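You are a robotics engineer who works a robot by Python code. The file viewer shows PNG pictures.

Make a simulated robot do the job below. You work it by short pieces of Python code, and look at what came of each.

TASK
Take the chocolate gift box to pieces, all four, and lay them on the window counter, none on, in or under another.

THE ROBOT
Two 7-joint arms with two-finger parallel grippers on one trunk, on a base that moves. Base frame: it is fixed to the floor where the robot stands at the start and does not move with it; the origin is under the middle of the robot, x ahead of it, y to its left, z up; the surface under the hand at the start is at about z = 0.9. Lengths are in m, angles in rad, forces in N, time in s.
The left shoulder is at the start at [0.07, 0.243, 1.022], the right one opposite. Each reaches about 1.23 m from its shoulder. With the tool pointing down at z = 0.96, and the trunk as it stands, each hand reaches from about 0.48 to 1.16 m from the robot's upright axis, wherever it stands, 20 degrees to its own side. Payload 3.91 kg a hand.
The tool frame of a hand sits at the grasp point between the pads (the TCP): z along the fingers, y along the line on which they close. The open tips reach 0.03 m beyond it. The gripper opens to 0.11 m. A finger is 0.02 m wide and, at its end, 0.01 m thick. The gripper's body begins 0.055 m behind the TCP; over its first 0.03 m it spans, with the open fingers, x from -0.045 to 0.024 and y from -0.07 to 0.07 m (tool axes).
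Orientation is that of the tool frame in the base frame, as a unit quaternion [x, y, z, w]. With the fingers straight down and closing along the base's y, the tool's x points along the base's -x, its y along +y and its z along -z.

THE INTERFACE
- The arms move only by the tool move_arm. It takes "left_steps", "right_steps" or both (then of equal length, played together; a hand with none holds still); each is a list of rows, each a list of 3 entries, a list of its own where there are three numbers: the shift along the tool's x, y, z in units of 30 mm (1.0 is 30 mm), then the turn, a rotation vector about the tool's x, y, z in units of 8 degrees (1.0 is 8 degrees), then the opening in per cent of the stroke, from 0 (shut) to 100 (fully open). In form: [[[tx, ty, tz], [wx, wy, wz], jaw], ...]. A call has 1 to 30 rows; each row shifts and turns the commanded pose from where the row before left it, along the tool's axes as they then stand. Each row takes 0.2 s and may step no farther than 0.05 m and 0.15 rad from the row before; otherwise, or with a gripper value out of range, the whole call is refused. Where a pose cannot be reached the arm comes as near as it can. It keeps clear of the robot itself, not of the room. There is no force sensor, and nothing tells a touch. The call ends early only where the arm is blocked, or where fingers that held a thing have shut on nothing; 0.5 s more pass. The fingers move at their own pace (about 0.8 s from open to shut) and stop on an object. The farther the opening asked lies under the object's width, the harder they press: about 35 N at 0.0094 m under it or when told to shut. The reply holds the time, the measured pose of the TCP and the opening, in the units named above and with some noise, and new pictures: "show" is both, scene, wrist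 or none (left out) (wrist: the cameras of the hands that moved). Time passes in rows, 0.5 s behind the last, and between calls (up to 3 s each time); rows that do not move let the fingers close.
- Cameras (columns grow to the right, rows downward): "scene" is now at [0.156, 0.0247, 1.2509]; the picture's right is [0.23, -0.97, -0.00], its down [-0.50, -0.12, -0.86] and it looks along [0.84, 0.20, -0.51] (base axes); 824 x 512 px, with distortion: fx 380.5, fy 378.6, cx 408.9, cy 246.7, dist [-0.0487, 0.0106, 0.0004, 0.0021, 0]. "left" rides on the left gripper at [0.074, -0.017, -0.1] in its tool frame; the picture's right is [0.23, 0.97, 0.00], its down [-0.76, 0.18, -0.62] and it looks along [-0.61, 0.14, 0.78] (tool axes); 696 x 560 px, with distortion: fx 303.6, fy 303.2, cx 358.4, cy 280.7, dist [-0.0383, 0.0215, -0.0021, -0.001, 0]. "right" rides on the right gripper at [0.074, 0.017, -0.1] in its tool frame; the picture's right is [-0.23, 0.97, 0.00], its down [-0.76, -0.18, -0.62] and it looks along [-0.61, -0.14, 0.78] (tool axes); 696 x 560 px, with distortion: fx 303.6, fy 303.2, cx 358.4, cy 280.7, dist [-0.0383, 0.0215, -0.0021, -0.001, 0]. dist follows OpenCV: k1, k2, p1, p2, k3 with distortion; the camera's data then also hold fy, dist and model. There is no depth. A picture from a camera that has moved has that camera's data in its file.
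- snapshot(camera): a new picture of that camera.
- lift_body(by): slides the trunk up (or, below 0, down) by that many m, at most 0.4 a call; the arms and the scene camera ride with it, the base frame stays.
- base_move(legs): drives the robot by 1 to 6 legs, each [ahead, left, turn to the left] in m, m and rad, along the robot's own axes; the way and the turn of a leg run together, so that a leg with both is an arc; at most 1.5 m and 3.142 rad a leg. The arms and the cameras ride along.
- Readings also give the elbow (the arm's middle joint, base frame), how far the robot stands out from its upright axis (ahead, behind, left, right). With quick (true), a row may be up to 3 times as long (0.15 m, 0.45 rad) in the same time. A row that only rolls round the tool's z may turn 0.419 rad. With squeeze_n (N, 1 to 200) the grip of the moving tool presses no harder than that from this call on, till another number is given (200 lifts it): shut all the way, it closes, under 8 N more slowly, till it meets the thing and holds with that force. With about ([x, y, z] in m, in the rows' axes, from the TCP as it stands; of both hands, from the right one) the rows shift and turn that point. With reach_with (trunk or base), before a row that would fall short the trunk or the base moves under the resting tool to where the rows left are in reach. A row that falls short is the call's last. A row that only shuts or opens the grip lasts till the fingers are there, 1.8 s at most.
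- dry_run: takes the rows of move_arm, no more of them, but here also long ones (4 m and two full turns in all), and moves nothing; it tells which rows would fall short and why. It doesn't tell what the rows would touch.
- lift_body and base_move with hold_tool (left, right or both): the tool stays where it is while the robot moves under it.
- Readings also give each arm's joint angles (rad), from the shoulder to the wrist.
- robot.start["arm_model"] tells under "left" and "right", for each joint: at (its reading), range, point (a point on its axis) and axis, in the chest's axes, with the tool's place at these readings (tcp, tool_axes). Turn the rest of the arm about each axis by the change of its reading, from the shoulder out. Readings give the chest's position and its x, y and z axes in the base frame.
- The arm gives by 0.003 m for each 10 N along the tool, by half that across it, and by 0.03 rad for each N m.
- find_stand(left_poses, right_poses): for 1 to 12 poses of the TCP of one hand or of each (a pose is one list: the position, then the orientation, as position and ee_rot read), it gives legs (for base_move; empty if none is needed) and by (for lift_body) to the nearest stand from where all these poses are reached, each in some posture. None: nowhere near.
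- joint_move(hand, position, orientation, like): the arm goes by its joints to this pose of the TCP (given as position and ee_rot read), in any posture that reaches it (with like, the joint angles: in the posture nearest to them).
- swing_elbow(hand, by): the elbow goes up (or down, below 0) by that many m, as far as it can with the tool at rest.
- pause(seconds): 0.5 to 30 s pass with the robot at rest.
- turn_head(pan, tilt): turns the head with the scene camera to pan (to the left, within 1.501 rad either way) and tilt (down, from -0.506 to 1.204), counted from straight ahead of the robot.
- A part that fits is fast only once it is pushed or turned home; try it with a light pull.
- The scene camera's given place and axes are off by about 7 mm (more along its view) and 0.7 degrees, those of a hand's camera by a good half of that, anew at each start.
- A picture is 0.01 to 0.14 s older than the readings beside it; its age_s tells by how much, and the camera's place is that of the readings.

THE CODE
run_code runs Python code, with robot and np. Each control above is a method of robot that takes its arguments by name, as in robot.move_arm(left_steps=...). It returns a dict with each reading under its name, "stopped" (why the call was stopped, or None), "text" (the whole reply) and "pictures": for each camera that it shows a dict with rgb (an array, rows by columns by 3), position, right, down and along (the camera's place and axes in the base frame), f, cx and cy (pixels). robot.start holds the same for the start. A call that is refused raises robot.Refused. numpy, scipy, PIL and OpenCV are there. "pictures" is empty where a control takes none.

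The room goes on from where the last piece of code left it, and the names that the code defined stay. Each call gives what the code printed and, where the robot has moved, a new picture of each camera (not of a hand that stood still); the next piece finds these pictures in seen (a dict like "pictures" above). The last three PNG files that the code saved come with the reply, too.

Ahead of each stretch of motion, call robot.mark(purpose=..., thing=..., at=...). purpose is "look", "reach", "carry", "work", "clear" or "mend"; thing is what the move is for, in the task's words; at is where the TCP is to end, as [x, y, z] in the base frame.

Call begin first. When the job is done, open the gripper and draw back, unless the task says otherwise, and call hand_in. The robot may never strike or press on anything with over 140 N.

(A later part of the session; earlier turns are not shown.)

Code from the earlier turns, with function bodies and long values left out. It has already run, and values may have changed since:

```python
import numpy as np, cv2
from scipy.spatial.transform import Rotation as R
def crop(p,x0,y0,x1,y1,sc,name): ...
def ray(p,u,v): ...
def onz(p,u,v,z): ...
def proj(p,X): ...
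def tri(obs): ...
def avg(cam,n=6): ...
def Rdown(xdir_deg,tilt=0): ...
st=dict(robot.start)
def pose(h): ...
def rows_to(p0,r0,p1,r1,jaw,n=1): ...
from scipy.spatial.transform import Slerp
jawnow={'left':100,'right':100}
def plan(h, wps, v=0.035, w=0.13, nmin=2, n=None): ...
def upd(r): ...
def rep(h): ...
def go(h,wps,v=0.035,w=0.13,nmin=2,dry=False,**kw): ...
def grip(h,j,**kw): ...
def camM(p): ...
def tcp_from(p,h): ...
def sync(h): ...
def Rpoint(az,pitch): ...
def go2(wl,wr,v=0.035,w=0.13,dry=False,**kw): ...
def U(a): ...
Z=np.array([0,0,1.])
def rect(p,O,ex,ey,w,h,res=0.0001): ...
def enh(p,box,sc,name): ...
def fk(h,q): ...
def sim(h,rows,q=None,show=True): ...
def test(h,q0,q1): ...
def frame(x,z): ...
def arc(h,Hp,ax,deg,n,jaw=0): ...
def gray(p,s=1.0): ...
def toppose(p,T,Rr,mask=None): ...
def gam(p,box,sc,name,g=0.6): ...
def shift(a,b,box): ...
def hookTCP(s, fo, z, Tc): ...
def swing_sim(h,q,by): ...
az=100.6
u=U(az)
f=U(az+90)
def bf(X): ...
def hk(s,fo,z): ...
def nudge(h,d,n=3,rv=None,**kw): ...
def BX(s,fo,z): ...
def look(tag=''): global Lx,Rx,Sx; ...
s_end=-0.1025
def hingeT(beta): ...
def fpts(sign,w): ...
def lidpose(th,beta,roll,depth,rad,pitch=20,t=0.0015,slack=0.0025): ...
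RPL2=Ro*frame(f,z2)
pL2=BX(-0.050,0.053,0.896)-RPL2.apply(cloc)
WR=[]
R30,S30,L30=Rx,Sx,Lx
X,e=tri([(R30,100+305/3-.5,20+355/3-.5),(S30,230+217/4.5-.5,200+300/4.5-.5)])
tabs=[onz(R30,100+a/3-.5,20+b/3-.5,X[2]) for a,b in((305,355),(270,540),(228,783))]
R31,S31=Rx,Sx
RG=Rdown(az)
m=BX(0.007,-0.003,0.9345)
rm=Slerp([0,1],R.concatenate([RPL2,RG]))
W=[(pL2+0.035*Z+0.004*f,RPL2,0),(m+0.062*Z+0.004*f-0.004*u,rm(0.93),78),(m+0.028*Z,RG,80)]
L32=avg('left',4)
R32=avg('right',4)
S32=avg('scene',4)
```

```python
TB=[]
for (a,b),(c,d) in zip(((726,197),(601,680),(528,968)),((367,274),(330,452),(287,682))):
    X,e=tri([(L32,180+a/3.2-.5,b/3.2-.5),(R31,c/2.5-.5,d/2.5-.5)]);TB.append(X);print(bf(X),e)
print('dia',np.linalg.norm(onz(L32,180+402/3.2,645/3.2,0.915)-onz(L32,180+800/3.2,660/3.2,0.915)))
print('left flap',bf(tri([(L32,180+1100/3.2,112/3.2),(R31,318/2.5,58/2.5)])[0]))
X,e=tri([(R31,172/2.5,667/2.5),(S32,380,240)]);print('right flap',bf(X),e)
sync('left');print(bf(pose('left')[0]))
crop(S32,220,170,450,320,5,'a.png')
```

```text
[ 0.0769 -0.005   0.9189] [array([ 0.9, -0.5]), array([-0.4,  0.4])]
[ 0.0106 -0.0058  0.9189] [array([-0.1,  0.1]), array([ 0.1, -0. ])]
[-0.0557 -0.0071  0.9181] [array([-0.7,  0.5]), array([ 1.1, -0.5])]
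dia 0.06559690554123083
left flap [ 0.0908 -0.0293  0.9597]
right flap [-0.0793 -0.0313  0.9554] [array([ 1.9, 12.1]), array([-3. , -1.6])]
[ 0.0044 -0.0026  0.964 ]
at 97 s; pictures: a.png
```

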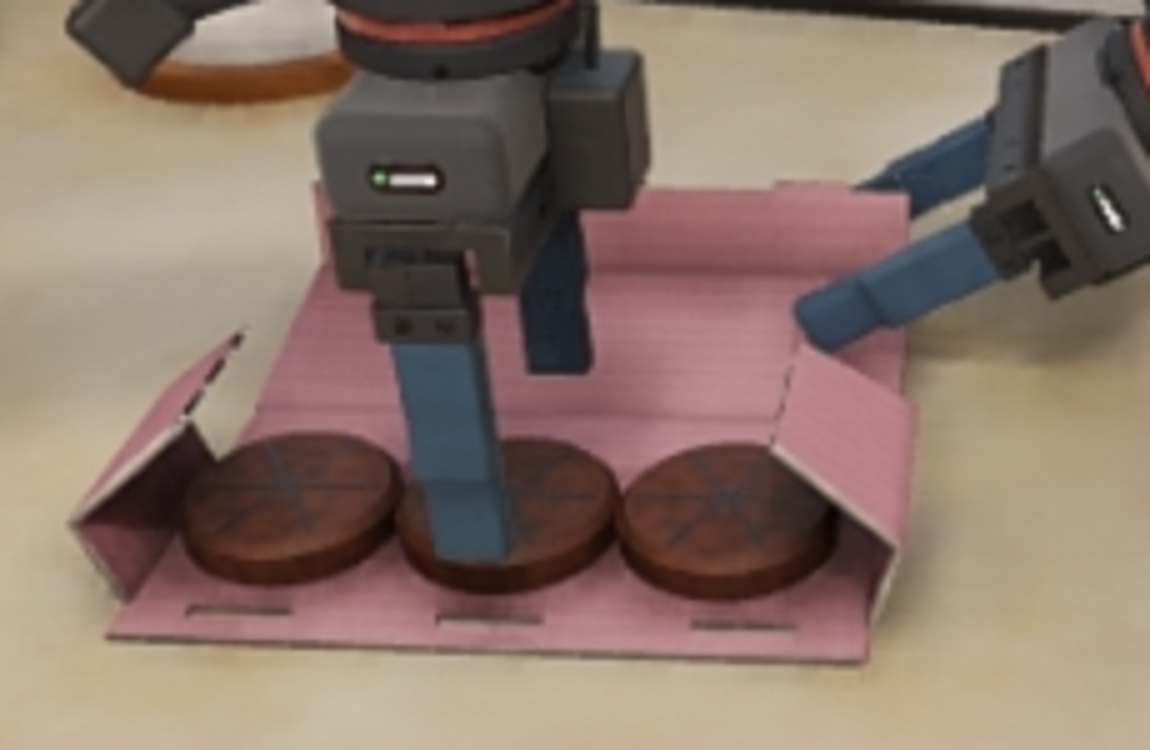

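```python
m=np.r_[TB[1][:2],0.9345]
robot.mark(purpose='reach',thing='middle chocolate tablet',at=m.tolist())
go('left',[(m+0.018*Z,RG,80),(m,RG,76)],v=0.012)
grip('left',0,squeeze_n=10);sync('left');pg,rg=pose('left');print(bf(pg))
P1=np.array([0.585,0.49,pg[2]-0.003])
robot.mark(purpose='carry',thing='middle chocolate tablet',at=P1.tolist())
go('left',[(pg+0.072*Z+0.008*u,RG,0)],v=0.02)
L33=avg('left',2);S33=avg('scene',3);crop(S33,170,150,450,320,4.5,'a.png')
W=[(BX(0.13,-0.025,1.015),RG,0),(P1+0.035*Z-0.004*u,RG,0),(P1,RG,0)]
go('left',W,dry=True);sim('left',plan('left',W));print(bf(P1))
```

```text
left t 97.8 stopped None [0.5769 0.2797 0.9334] x [-0.1816  0.9834 -0.0028] z [ 0.0003 -0.0028 -1.    ] w 0.0838 q [1.765, 1.127, -1.545, 2.267, 1.756, -1.667, -0.239] elb [0.3329, 0.7129, 1.0746]
left t 99.5 stopped None [0.5767 0.2794 0.9343] x [-0.1803  0.9836 -0.0072] z [ 0.002  -0.0069 -1.    ] w 0.0673 q [1.763, 1.127, -1.543, 2.267, 1.756, -1.667, -0.239] elb [0.3304, 0.7128, 1.073]
[ 0.0128 -0.006   0.9343]
left t 101.1 stopped None [0.5746 0.2871 1.0068] x [-0.1803  0.9836  0.0003] z [-0.0028 -0.0003 -1.    ] w 0.0672 q [1.854, 1.119, -1.491, 2.225, 1.868, -1.758, -0.25] elb [0.327, 0.712, 1.103]
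9 every row is in reach
left pred q [ 1.7644  1.4432 -1.5541  2.1283  1.6933 -1.7295 -0.6899] elbow [0.1731 0.7765 1.0425] min z 1.0425331609806574
[ 0.2182 -0.0529  0.9313]
at 101 s; pictures: scene, left, a.png
```

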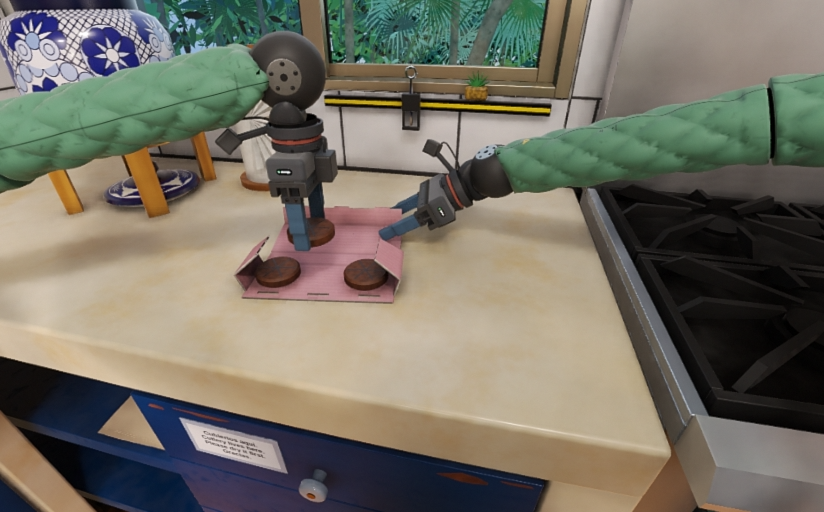

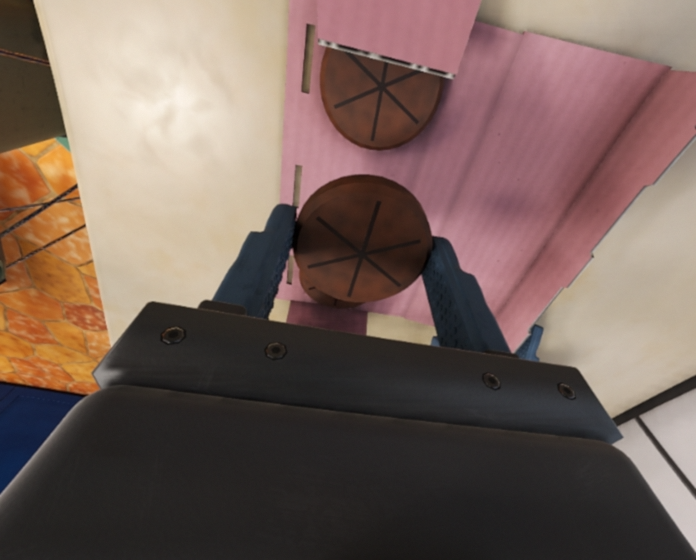

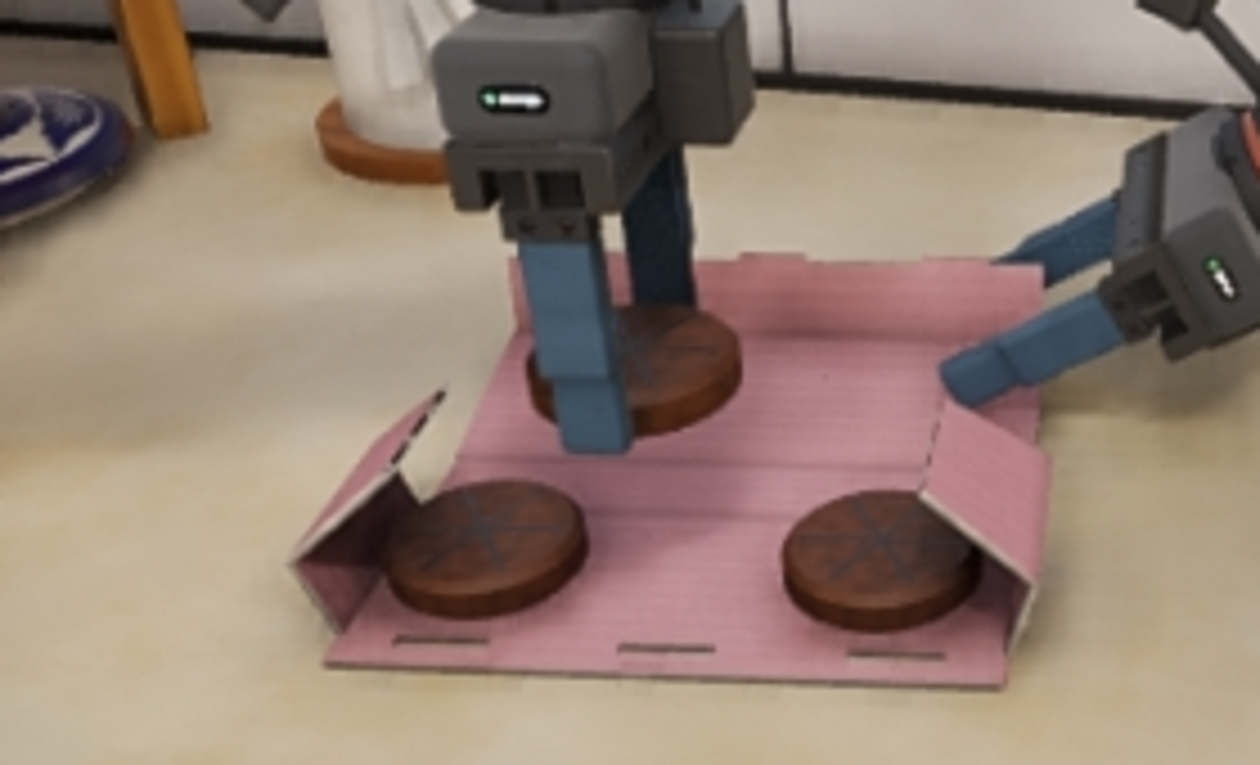

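```python
W=[(BX(0.13,-0.025,1.015),RG,0),(P1+0.04*Z-0.004*u,RG,0),(P1+0.008*Z,RG,0)]
def place(W,P,v=0.03):
    rows=plan('left',W,v)+rows_to(W[-1][0],W[-1][1],P,W[-1][1],0,2)
    r=upd(robot.move_arm(left_steps=rows));rep('left');assert not r['stopped']
place(W,P1);sync('left');print(pose('left')[0],P1)
assert pose('left')[0][2]<P1[2]+0.003
robot.mark(purpose='clear',thing='middle chocolate tablet',at=(P1+0.04*Z).tolist())
grip('left',78)
m=BX(0.0745,-0.005,0.9345)
robot.mark(purpose='reach',thing='left chocolate tablet',at=m.tolist())
go('left',[(P1+0.04*Z,RG,78),(BX(0.13,-0.015,1.008),RG,78),(m+0.062*Z,RG,79),(m+0.028*Z,RG,79)],v=0.03)
L34=avg('left',3);S34=avg('scene',3);crop(S34,120,150,450,320,4,'a.png');sync('left');print(bf(pose('left')[0]))
```

```text
left t 103.8 stopped None [0.5851 0.4901 0.9318] x [-0.1901  0.9818  0.001 ] z [ 0.0041  0.0018 -1.    ] w 0.0672 q [1.726, 1.442, -1.511, 2.131, 1.689, -1.735, -0.682] elb [0.1752, 0.7759, 1.0397]
[0.5837 0.4901 0.9315] [0.585  0.49   0.9313]
left t 104.6 stopped None [0.5844 0.4907 0.9299] x [-0.1901  0.9818 -0.0003] z [ 0.0028  0.0003 -1.    ] w 0.0858 q [1.724, 1.442, -1.511, 2.129, 1.691, -1.735, -0.682] elb [0.1758, 0.7735, 1.0384]
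left t 106.9 stopped None [0.5661 0.3398 0.9642] x [-0.1788  0.9839  0.0028] z [-0.0003  0.0028 -1.    ] w 0.0858 q [1.796, 1.237, -1.506, 2.258, 1.794, -1.738, -0.347] elb [0.2751, 0.7403, 1.069]
[ 0.074  -0.0061  0.9639]
at 107 s; pictures: scene, left, a.png
```

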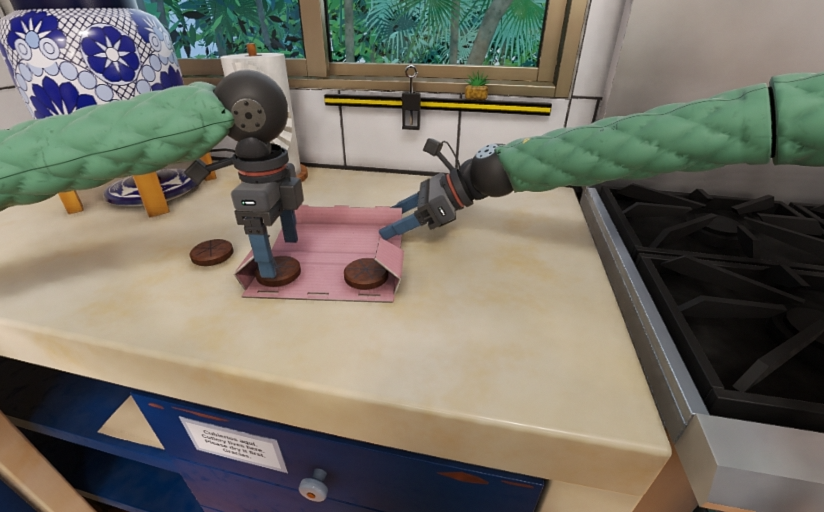

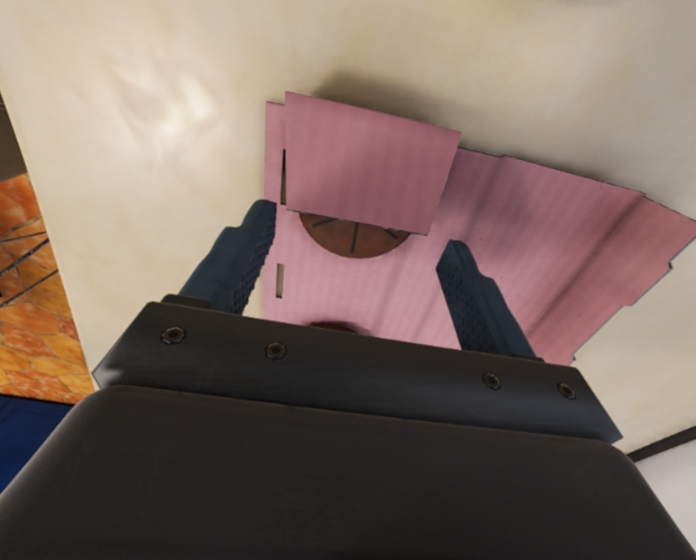

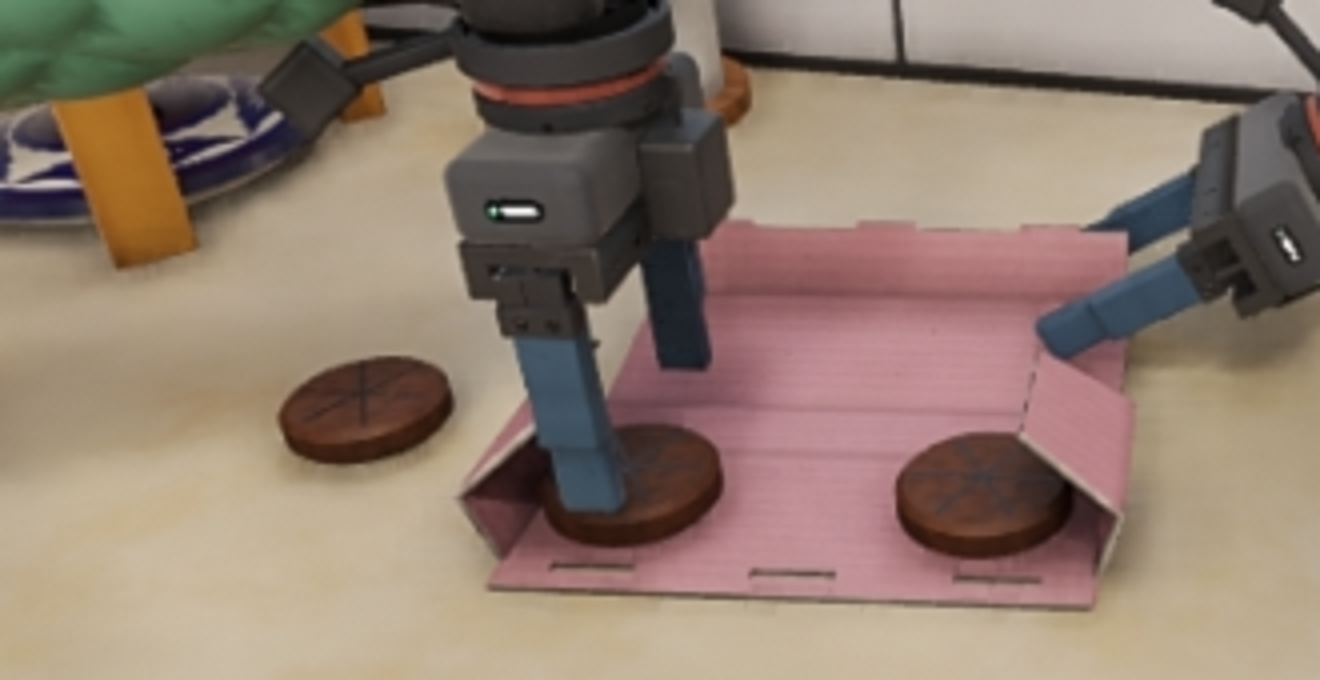

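```python
m=BX(0.0752,-0.005,0.9345)
go('left',[(m,RG,76)],v=0.012)
grip('left',0,squeeze_n=10);sync('left');pg,rg=pose('left');print(bf(pg))
assert 0.062<st['left_grip_width']<0.070
P2=np.array([0.48,0.47,pg[2]-0.003])
robot.mark(purpose='carry',thing='left chocolate tablet',at=P2.tolist())
W=[(BX(0.066,-0.005,0.948),RG,0),(BX(0.043,0.0,0.968),RG,0),(BX(0.05,0.008,1.005),RG,0),(BX(0.135,0.032,1.015),RG,0),(P2+0.04*Z-0.004*u,RG,0),(P2+0.008*Z,RG,0)]
go('left',W,dry=True);sim('left',plan('left',W))
place(W,P2,v=0.02);sync('left');print(pose('left')[0],P2)
L35=avg('left',2);S35=avg('scene',3);crop(S35,100,150,450,340,4,'a.png')
```

```text
left t 108.1 stopped None [0.5618 0.3407 0.9331] x [-0.1788  0.9839  0.0044] z [-0.0018  0.0041 -1.    ] w 0.083 q [1.765, 1.251, -1.541, 2.278, 1.749, -1.695, -0.351] elb [0.27, 0.7447, 1.061]
left t 109.7 stopped None [0.5623 0.3412 0.933 ] x [-0.1831  0.9831  0.    ] z [ 0.  0. -1.] w 0.0668 q [1.763, 1.251, -1.539, 2.276, 1.749, -1.691, -0.351] elb [0.27, 0.7447, 1.061]
[ 0.0742 -0.0041  0.9332]
10 every row is in reach
left pred q [ 1.797   1.5879 -1.5227  2.3461  1.7538 -1.7619 -0.6122] elbow [0.0963 0.7854 1.0288] min z 1.0288449994592763
left t 113.8 stopped None [0.4789 0.4721 0.9307] x [-0.1831  0.9831  0.    ] z [ 0.  0. -1.] w 0.0668 q [1.731, 1.59, -1.475, 2.351, 1.745, -1.752, -0.613] elb [0.0959, 0.7846, 1.0285]
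[0.4795 0.4698 0.9297] [0.48   0.47   0.9302]
at 114 s; pictures: scene, left, a.png
```

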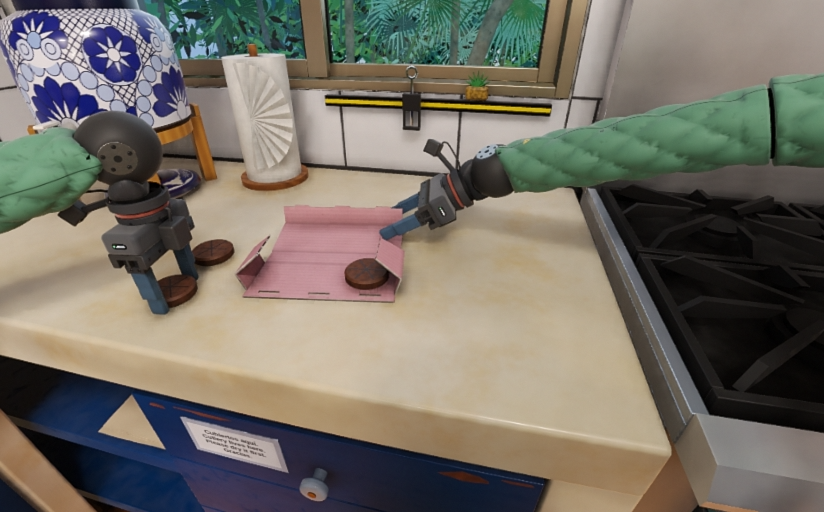

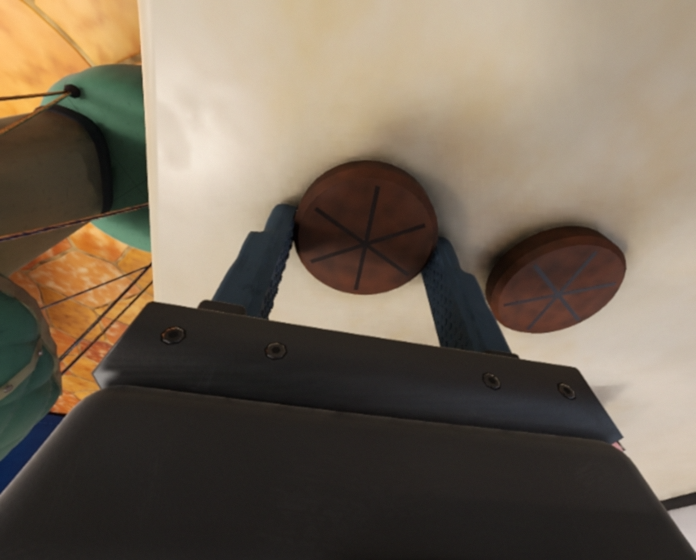

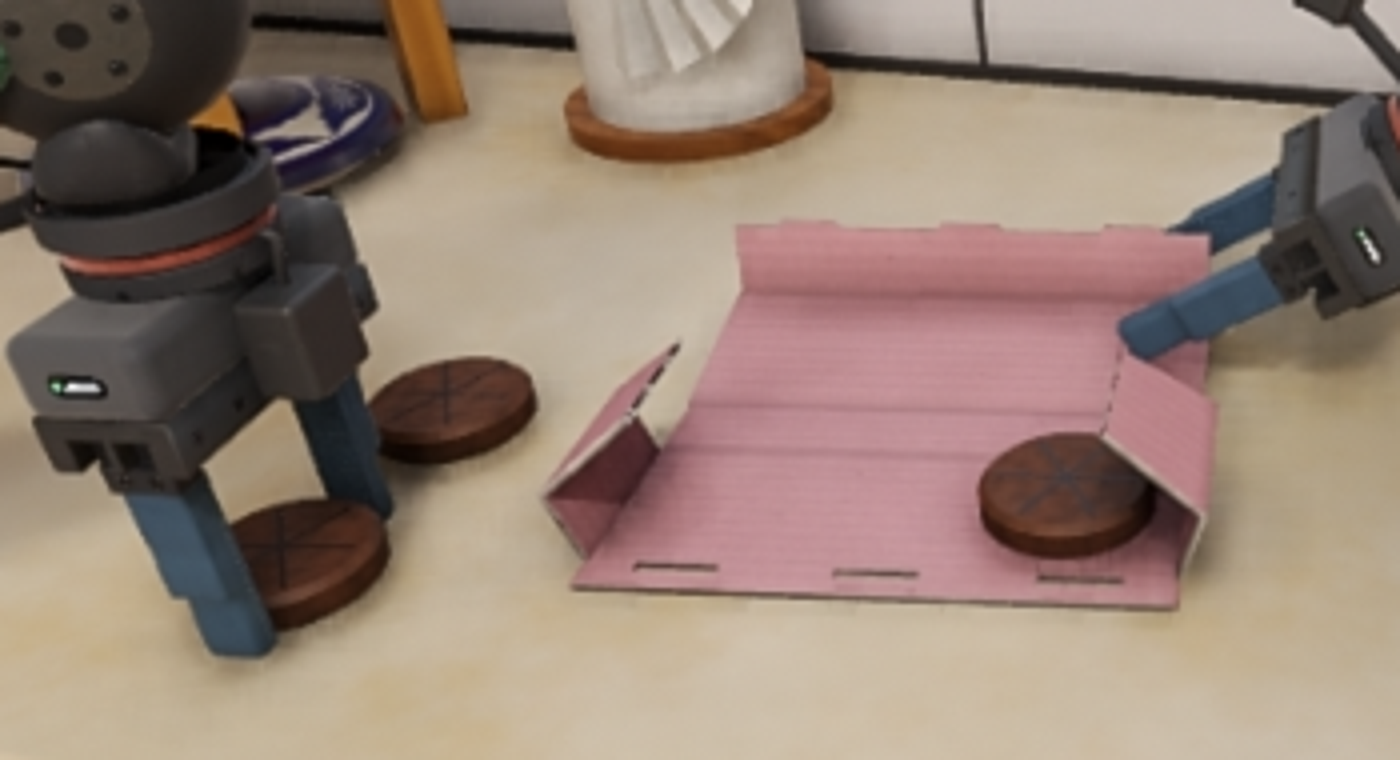

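```python
robot.mark(purpose='clear',thing='left chocolate tablet',at=(P2+0.04*Z).tolist())
grip('left',76)
m=BX(-0.0545,-0.007,0.9345)
robot.mark(purpose='reach',thing='right chocolate tablet',at=m.tolist())
go('left',[(P2+0.04*Z,RG,78),(BX(0.13,0.03,1.01),RG,79),(m+0.062*Z+0.012*u,RG,79),(m+0.028*Z,RG,79)],v=0.03)
L36=avg('left',3);S36=avg('scene',3);R36=avg('right',3);crop(L36,220,120,500,340,4,'a.png');crop(R36,0,100,400,420,3,'b.png');sync('left');print(bf(pose('left')[0]))
print(proj(L36,TB[2]))
```

```text
left t 114.6 stopped None [0.479  0.4719 0.9303] x [-0.1831  0.9831  0.    ] z [ 0.  0. -1.] w 0.0839 q [1.731, 1.59, -1.475, 2.351, 1.744, -1.752, -0.611] elb [0.0959, 0.7846, 1.0285]
left t 117.6 stopped None [0.59   0.2149 0.9627] x [-0.1859  0.9826 -0.0026] z [-0.0026 -0.0031 -1.    ] w 0.0869 q [1.792, 0.983, -1.524, 2.225, 1.805, -1.677, -0.129] elb [0.3924, 0.6701, 1.096]
[-0.0551 -0.007   0.9613]
[[358.679  223.7539]]
at 118 s; pictures: scene, left, a.png, b.png
```

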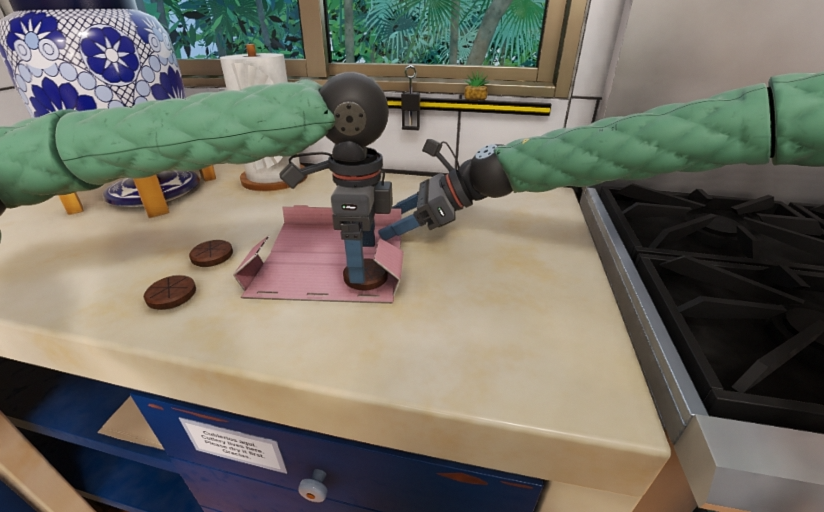

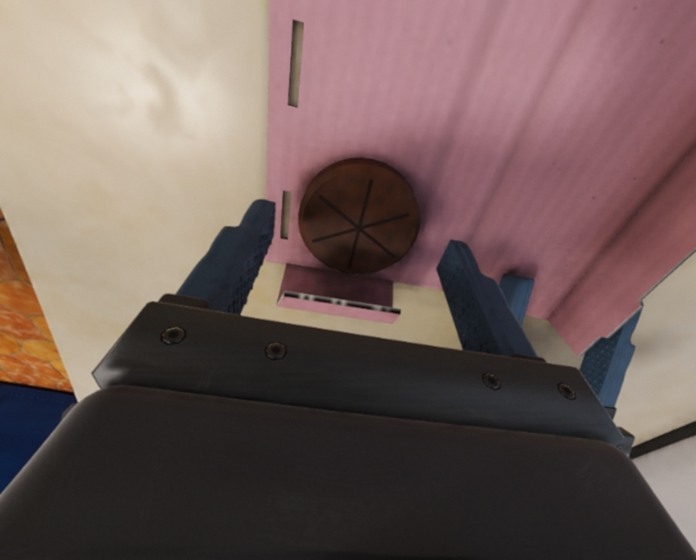

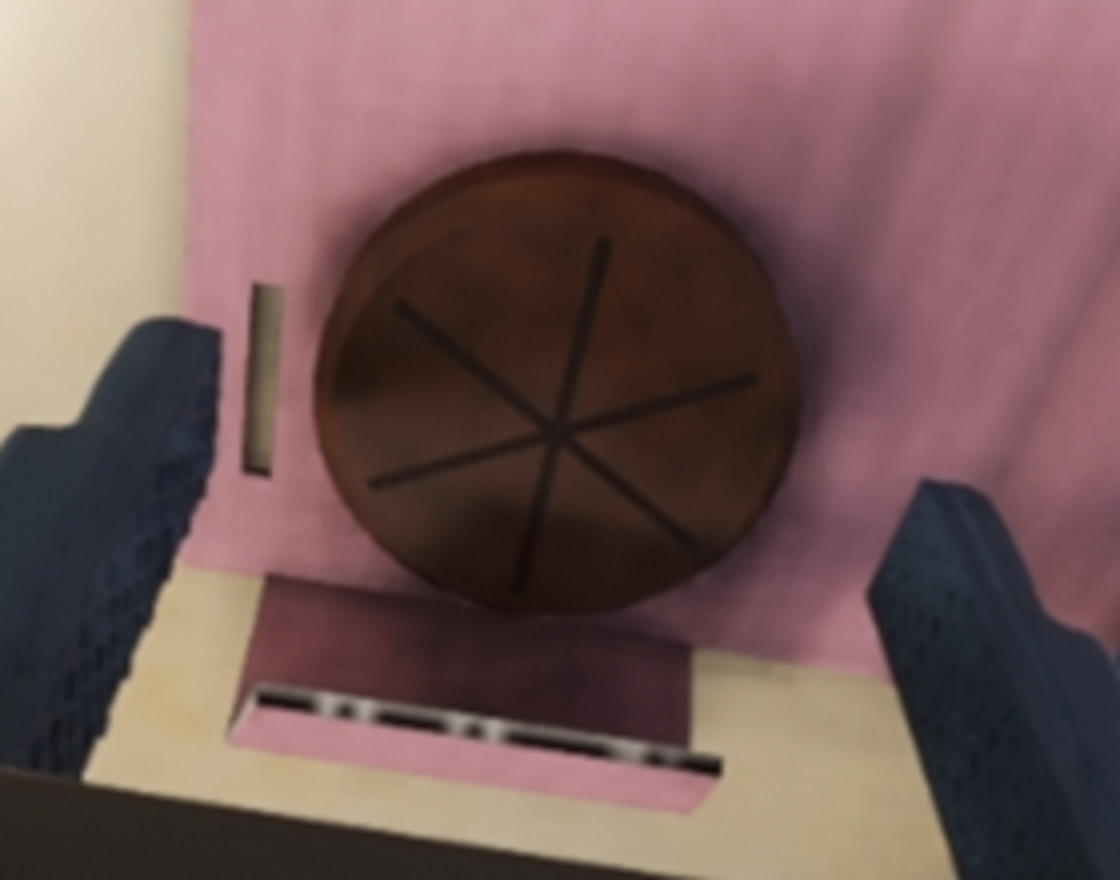

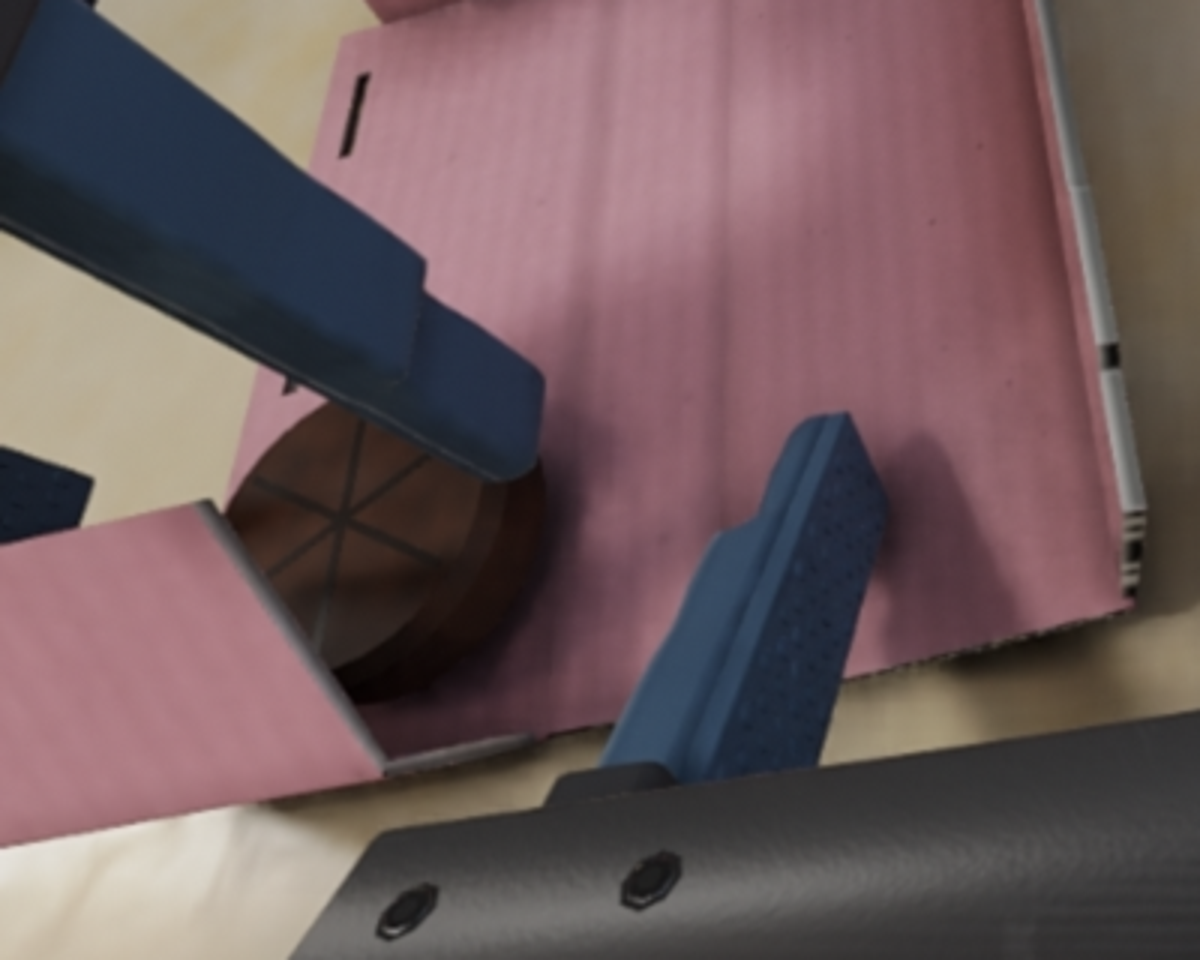

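```python
m=BX(-0.056,-0.007,0.9345)
go('left',[(m,RG,76)],v=0.012)
grip('left',0,squeeze_n=10);sync('left');pg,rg=pose('left');print(bf(pg))
assert 0.062<st['left_grip_width']<0.070
P3=BX(-0.18,0.10,pg[2]-0.0035)
robot.mark(purpose='carry',thing='right chocolate tablet',at=P3.tolist())
W=[(BX(-0.051,-0.002,0.95),RG,0),(BX(-0.052,0.08,0.96),RG,0),(BX(-0.10,0.105,0.96),RG,0),(P3+0.02*Z+0.008*u,RG,0),(P3+0.008*Z,RG,0)]
go('left',W,dry=True);sim('left',plan('left',W))
place(W,P3,v=0.022);sync('left');print(pose('left')[0],P3)
L37=avg('left',2);S37=avg('scene',3);crop(S37,220,170,540,380,4,'a.png')
```

```text
left t 119.1 stopped None [0.5906 0.2114 0.9364] x [-0.1831  0.9831 -0.0018] z [ 0.0044 -0.001  -1.    ] w 0.0841 q [1.777, 0.984, -1.559, 2.239, 1.759, -1.641, -0.124] elb [0.393, 0.6718, 1.0903]
left t 120.9 stopped None [0.5891 0.2111 0.9363] x [-0.1816  0.9834  0.    ] z [ 0.  0. -1.] w 0.0664 q [1.775, 0.983, -1.557, 2.236, 1.766, -1.644, -0.126] elb [0.3947, 0.6698, 1.0898]
[-0.0564 -0.0068  0.9366]
8 every row is in reach
left pred q [ 1.8103  0.7131 -1.5456  2.3393  1.8196 -1.5795  0.2426] elbow [0.491  0.5696 1.1245] min z 1.093923332980129
left t 124.1 stopped None [0.5083 0.0721 0.9342] x [-0.1816  0.9834  0.0013] z [ 0.0013  0.0015 -1.    ] w 0.0664 q [1.792, 0.716, -1.543, 2.346, 1.798, -1.583, 0.246] elb [0.4926, 0.5667, 1.1172]
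[0.5091 0.0702 0.9329] [0.508  0.0704 0.9331]
at 124 s; pictures: scene, left, a.png
```

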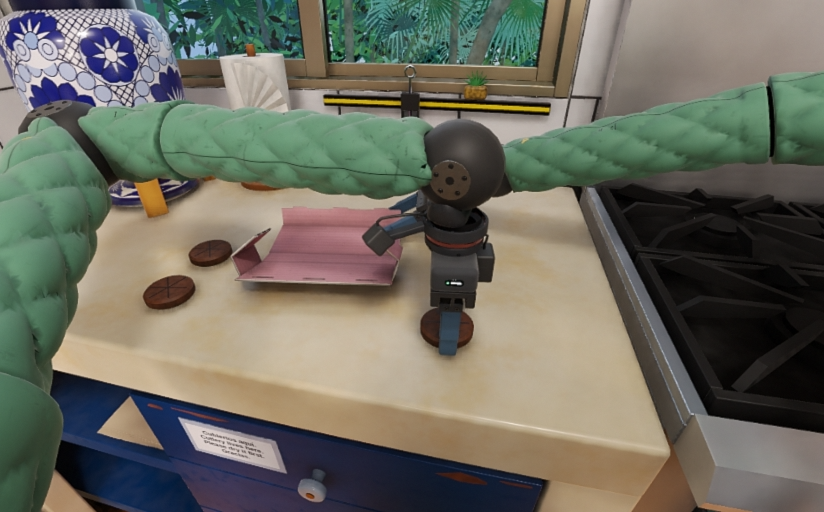

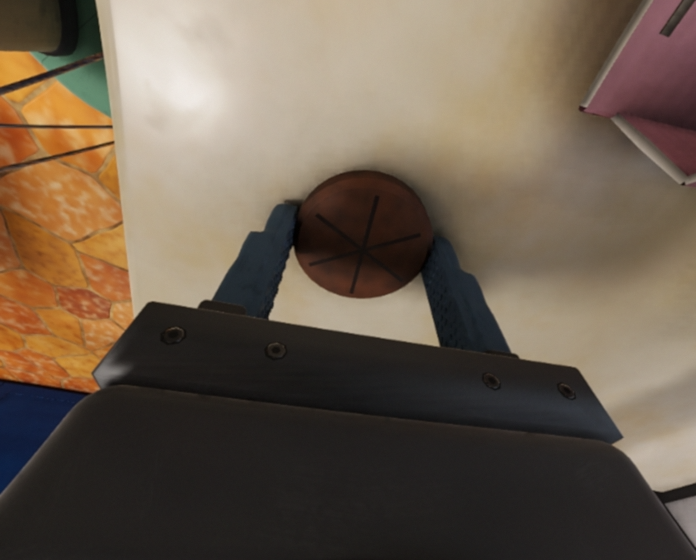

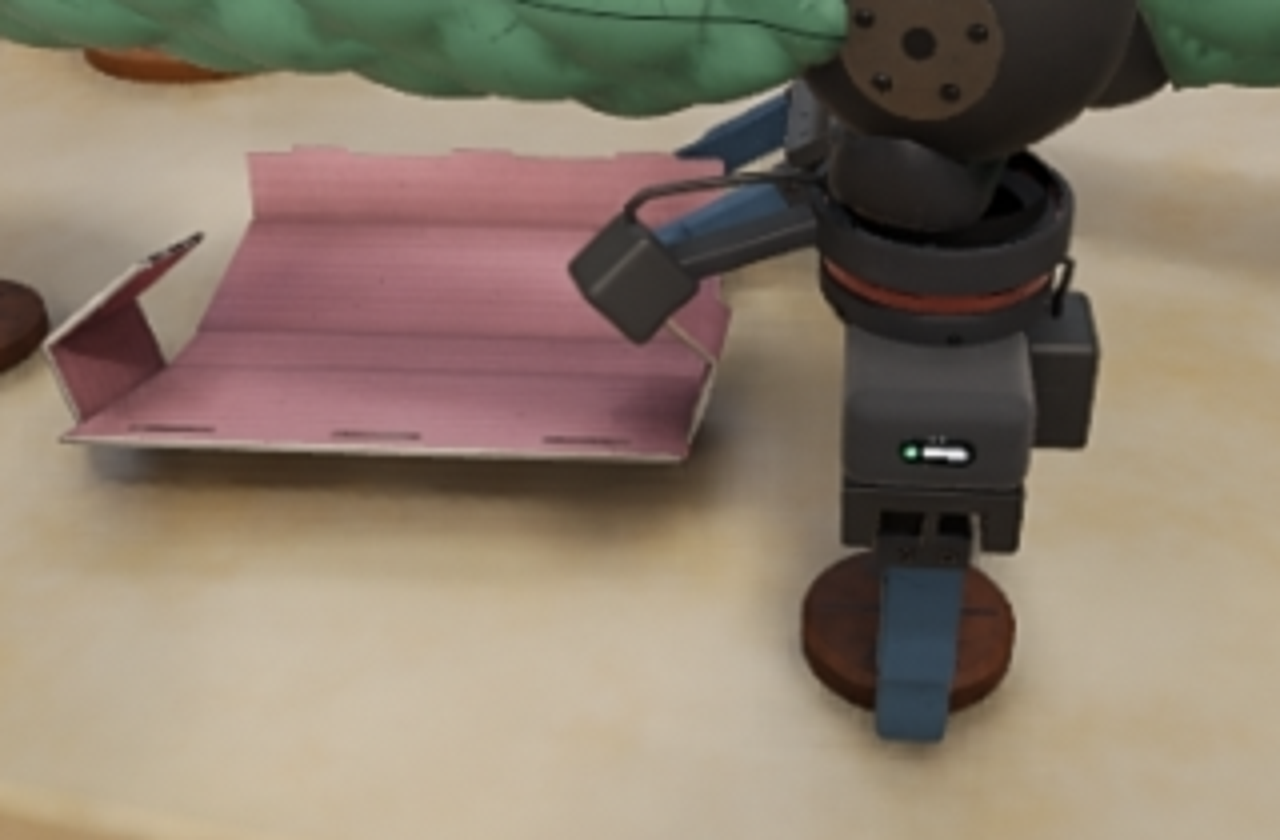

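```python
sync('right');p,r=pose('right')
robot.mark(purpose='clear',thing='chocolate tablet and gift box carton',at=(P3+0.17*Z).tolist())
grip('left',80);sync('left')
WL=[(P3+0.05*Z,RG,90),(P3+0.17*Z+[0,0.02,0],RG,100)]
WRr=[(p+0.028*Z+0.005*f,r,jawnow['right']),(p+0.055*Z+0.005*f-0.05*u,r,70),(p+0.15*Z-0.15*u,r,100)]
sim('right',plan('right',WRr));go2(WL,WRr,v=0.02,dry=True)
go2(WL,WRr,v=0.02)
SF=avg('scene',5);crop(SF,120,170,520,380,3.4,'a.png')
```

```text
left t 124.9 stopped None [0.5087 0.072  0.9338] x [-0.1816  0.9834  0.0028] z [-0.0003  0.0028 -1.    ] w 0.0879 q [1.791, 0.716, -1.543, 2.344, 1.799, -1.583, 0.244] elb [0.4924, 0.5671, 1.1144]
right pred q [ 2.172   0.5385 -2.0893  1.6947 -0.0343  0.7902 -1.3528] elbow [ 0.4783 -0.493   1.2775] min z 1.2218101151256109
13 every row is in reach
left t 128.1 stopped None [0.508  0.0913 1.1029] x [-0.1859  0.9826  0.0041] z [ 0.001   0.0044 -1.    ] w 0.1101 q [1.988, 0.735, -1.389, 2.218, 2.094, -1.74, 0.175] elb [0.4543, 0.5753, 1.1975]
right t 128.1 stopped None [0.7634 0.0567 1.0853] x [-0.0864  0.4951  0.8645] z [-0.1633  0.849  -0.5025] w 0.1075 q [2.178, 0.534, -2.094, 1.695, -0.03, 0.791, -1.351] elb [0.4746, -0.491, 1.2808]
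at 128 s; pictures: scene, right, left, a.png
```

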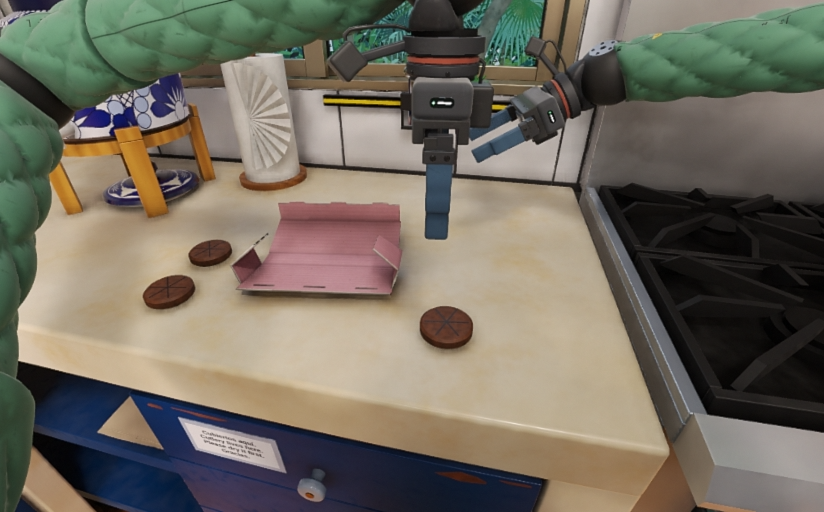

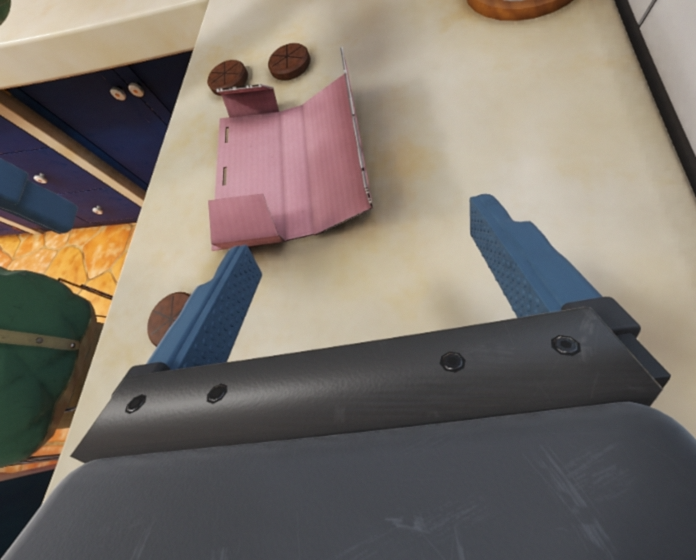

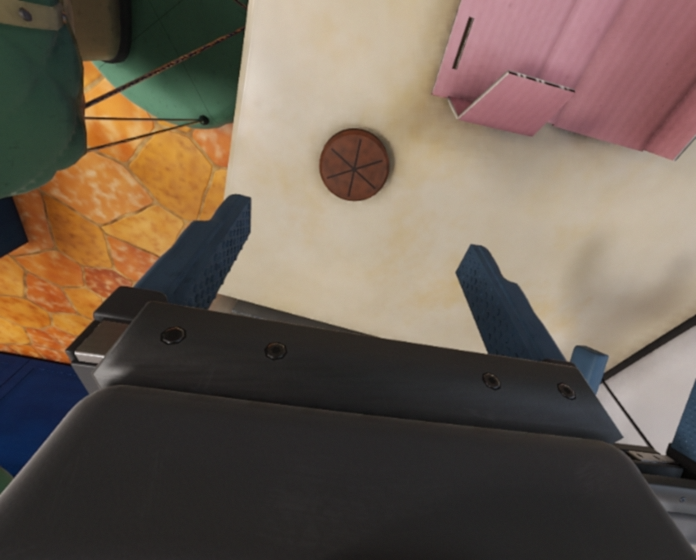

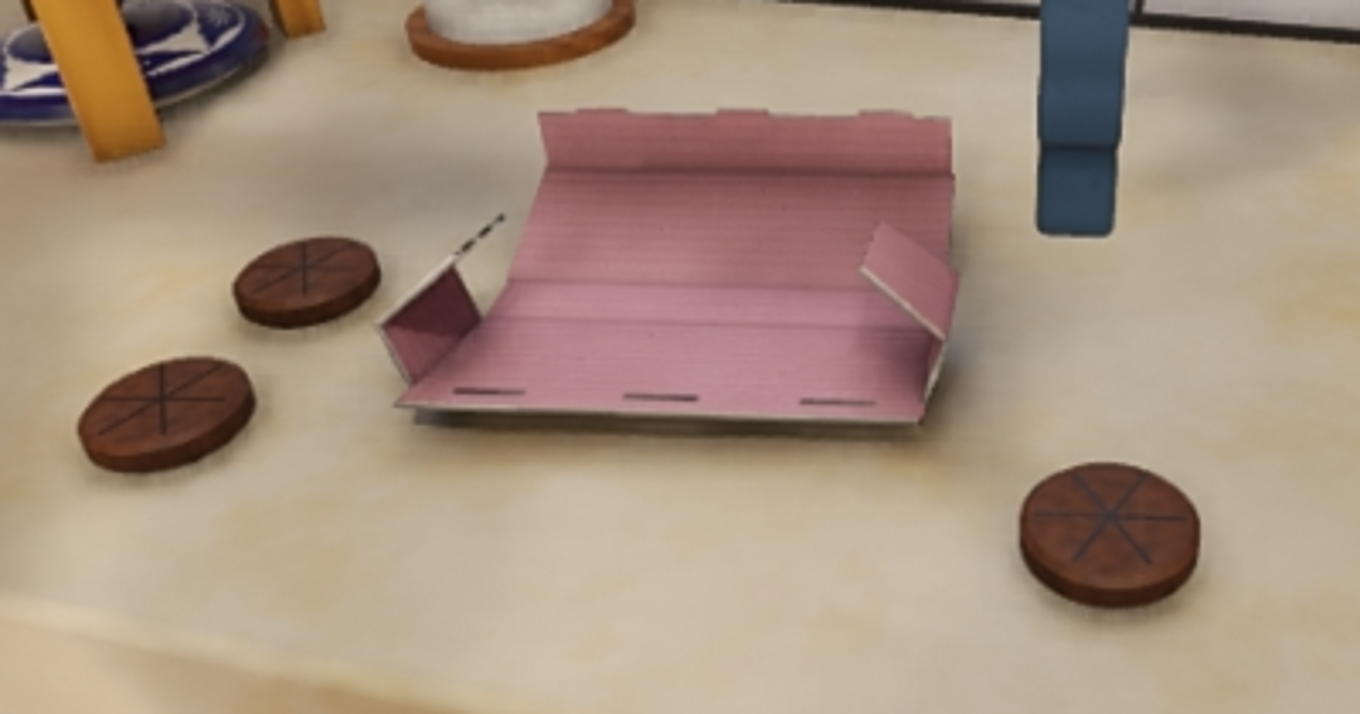

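Request:
hand_in()

```text
Handed in.
```

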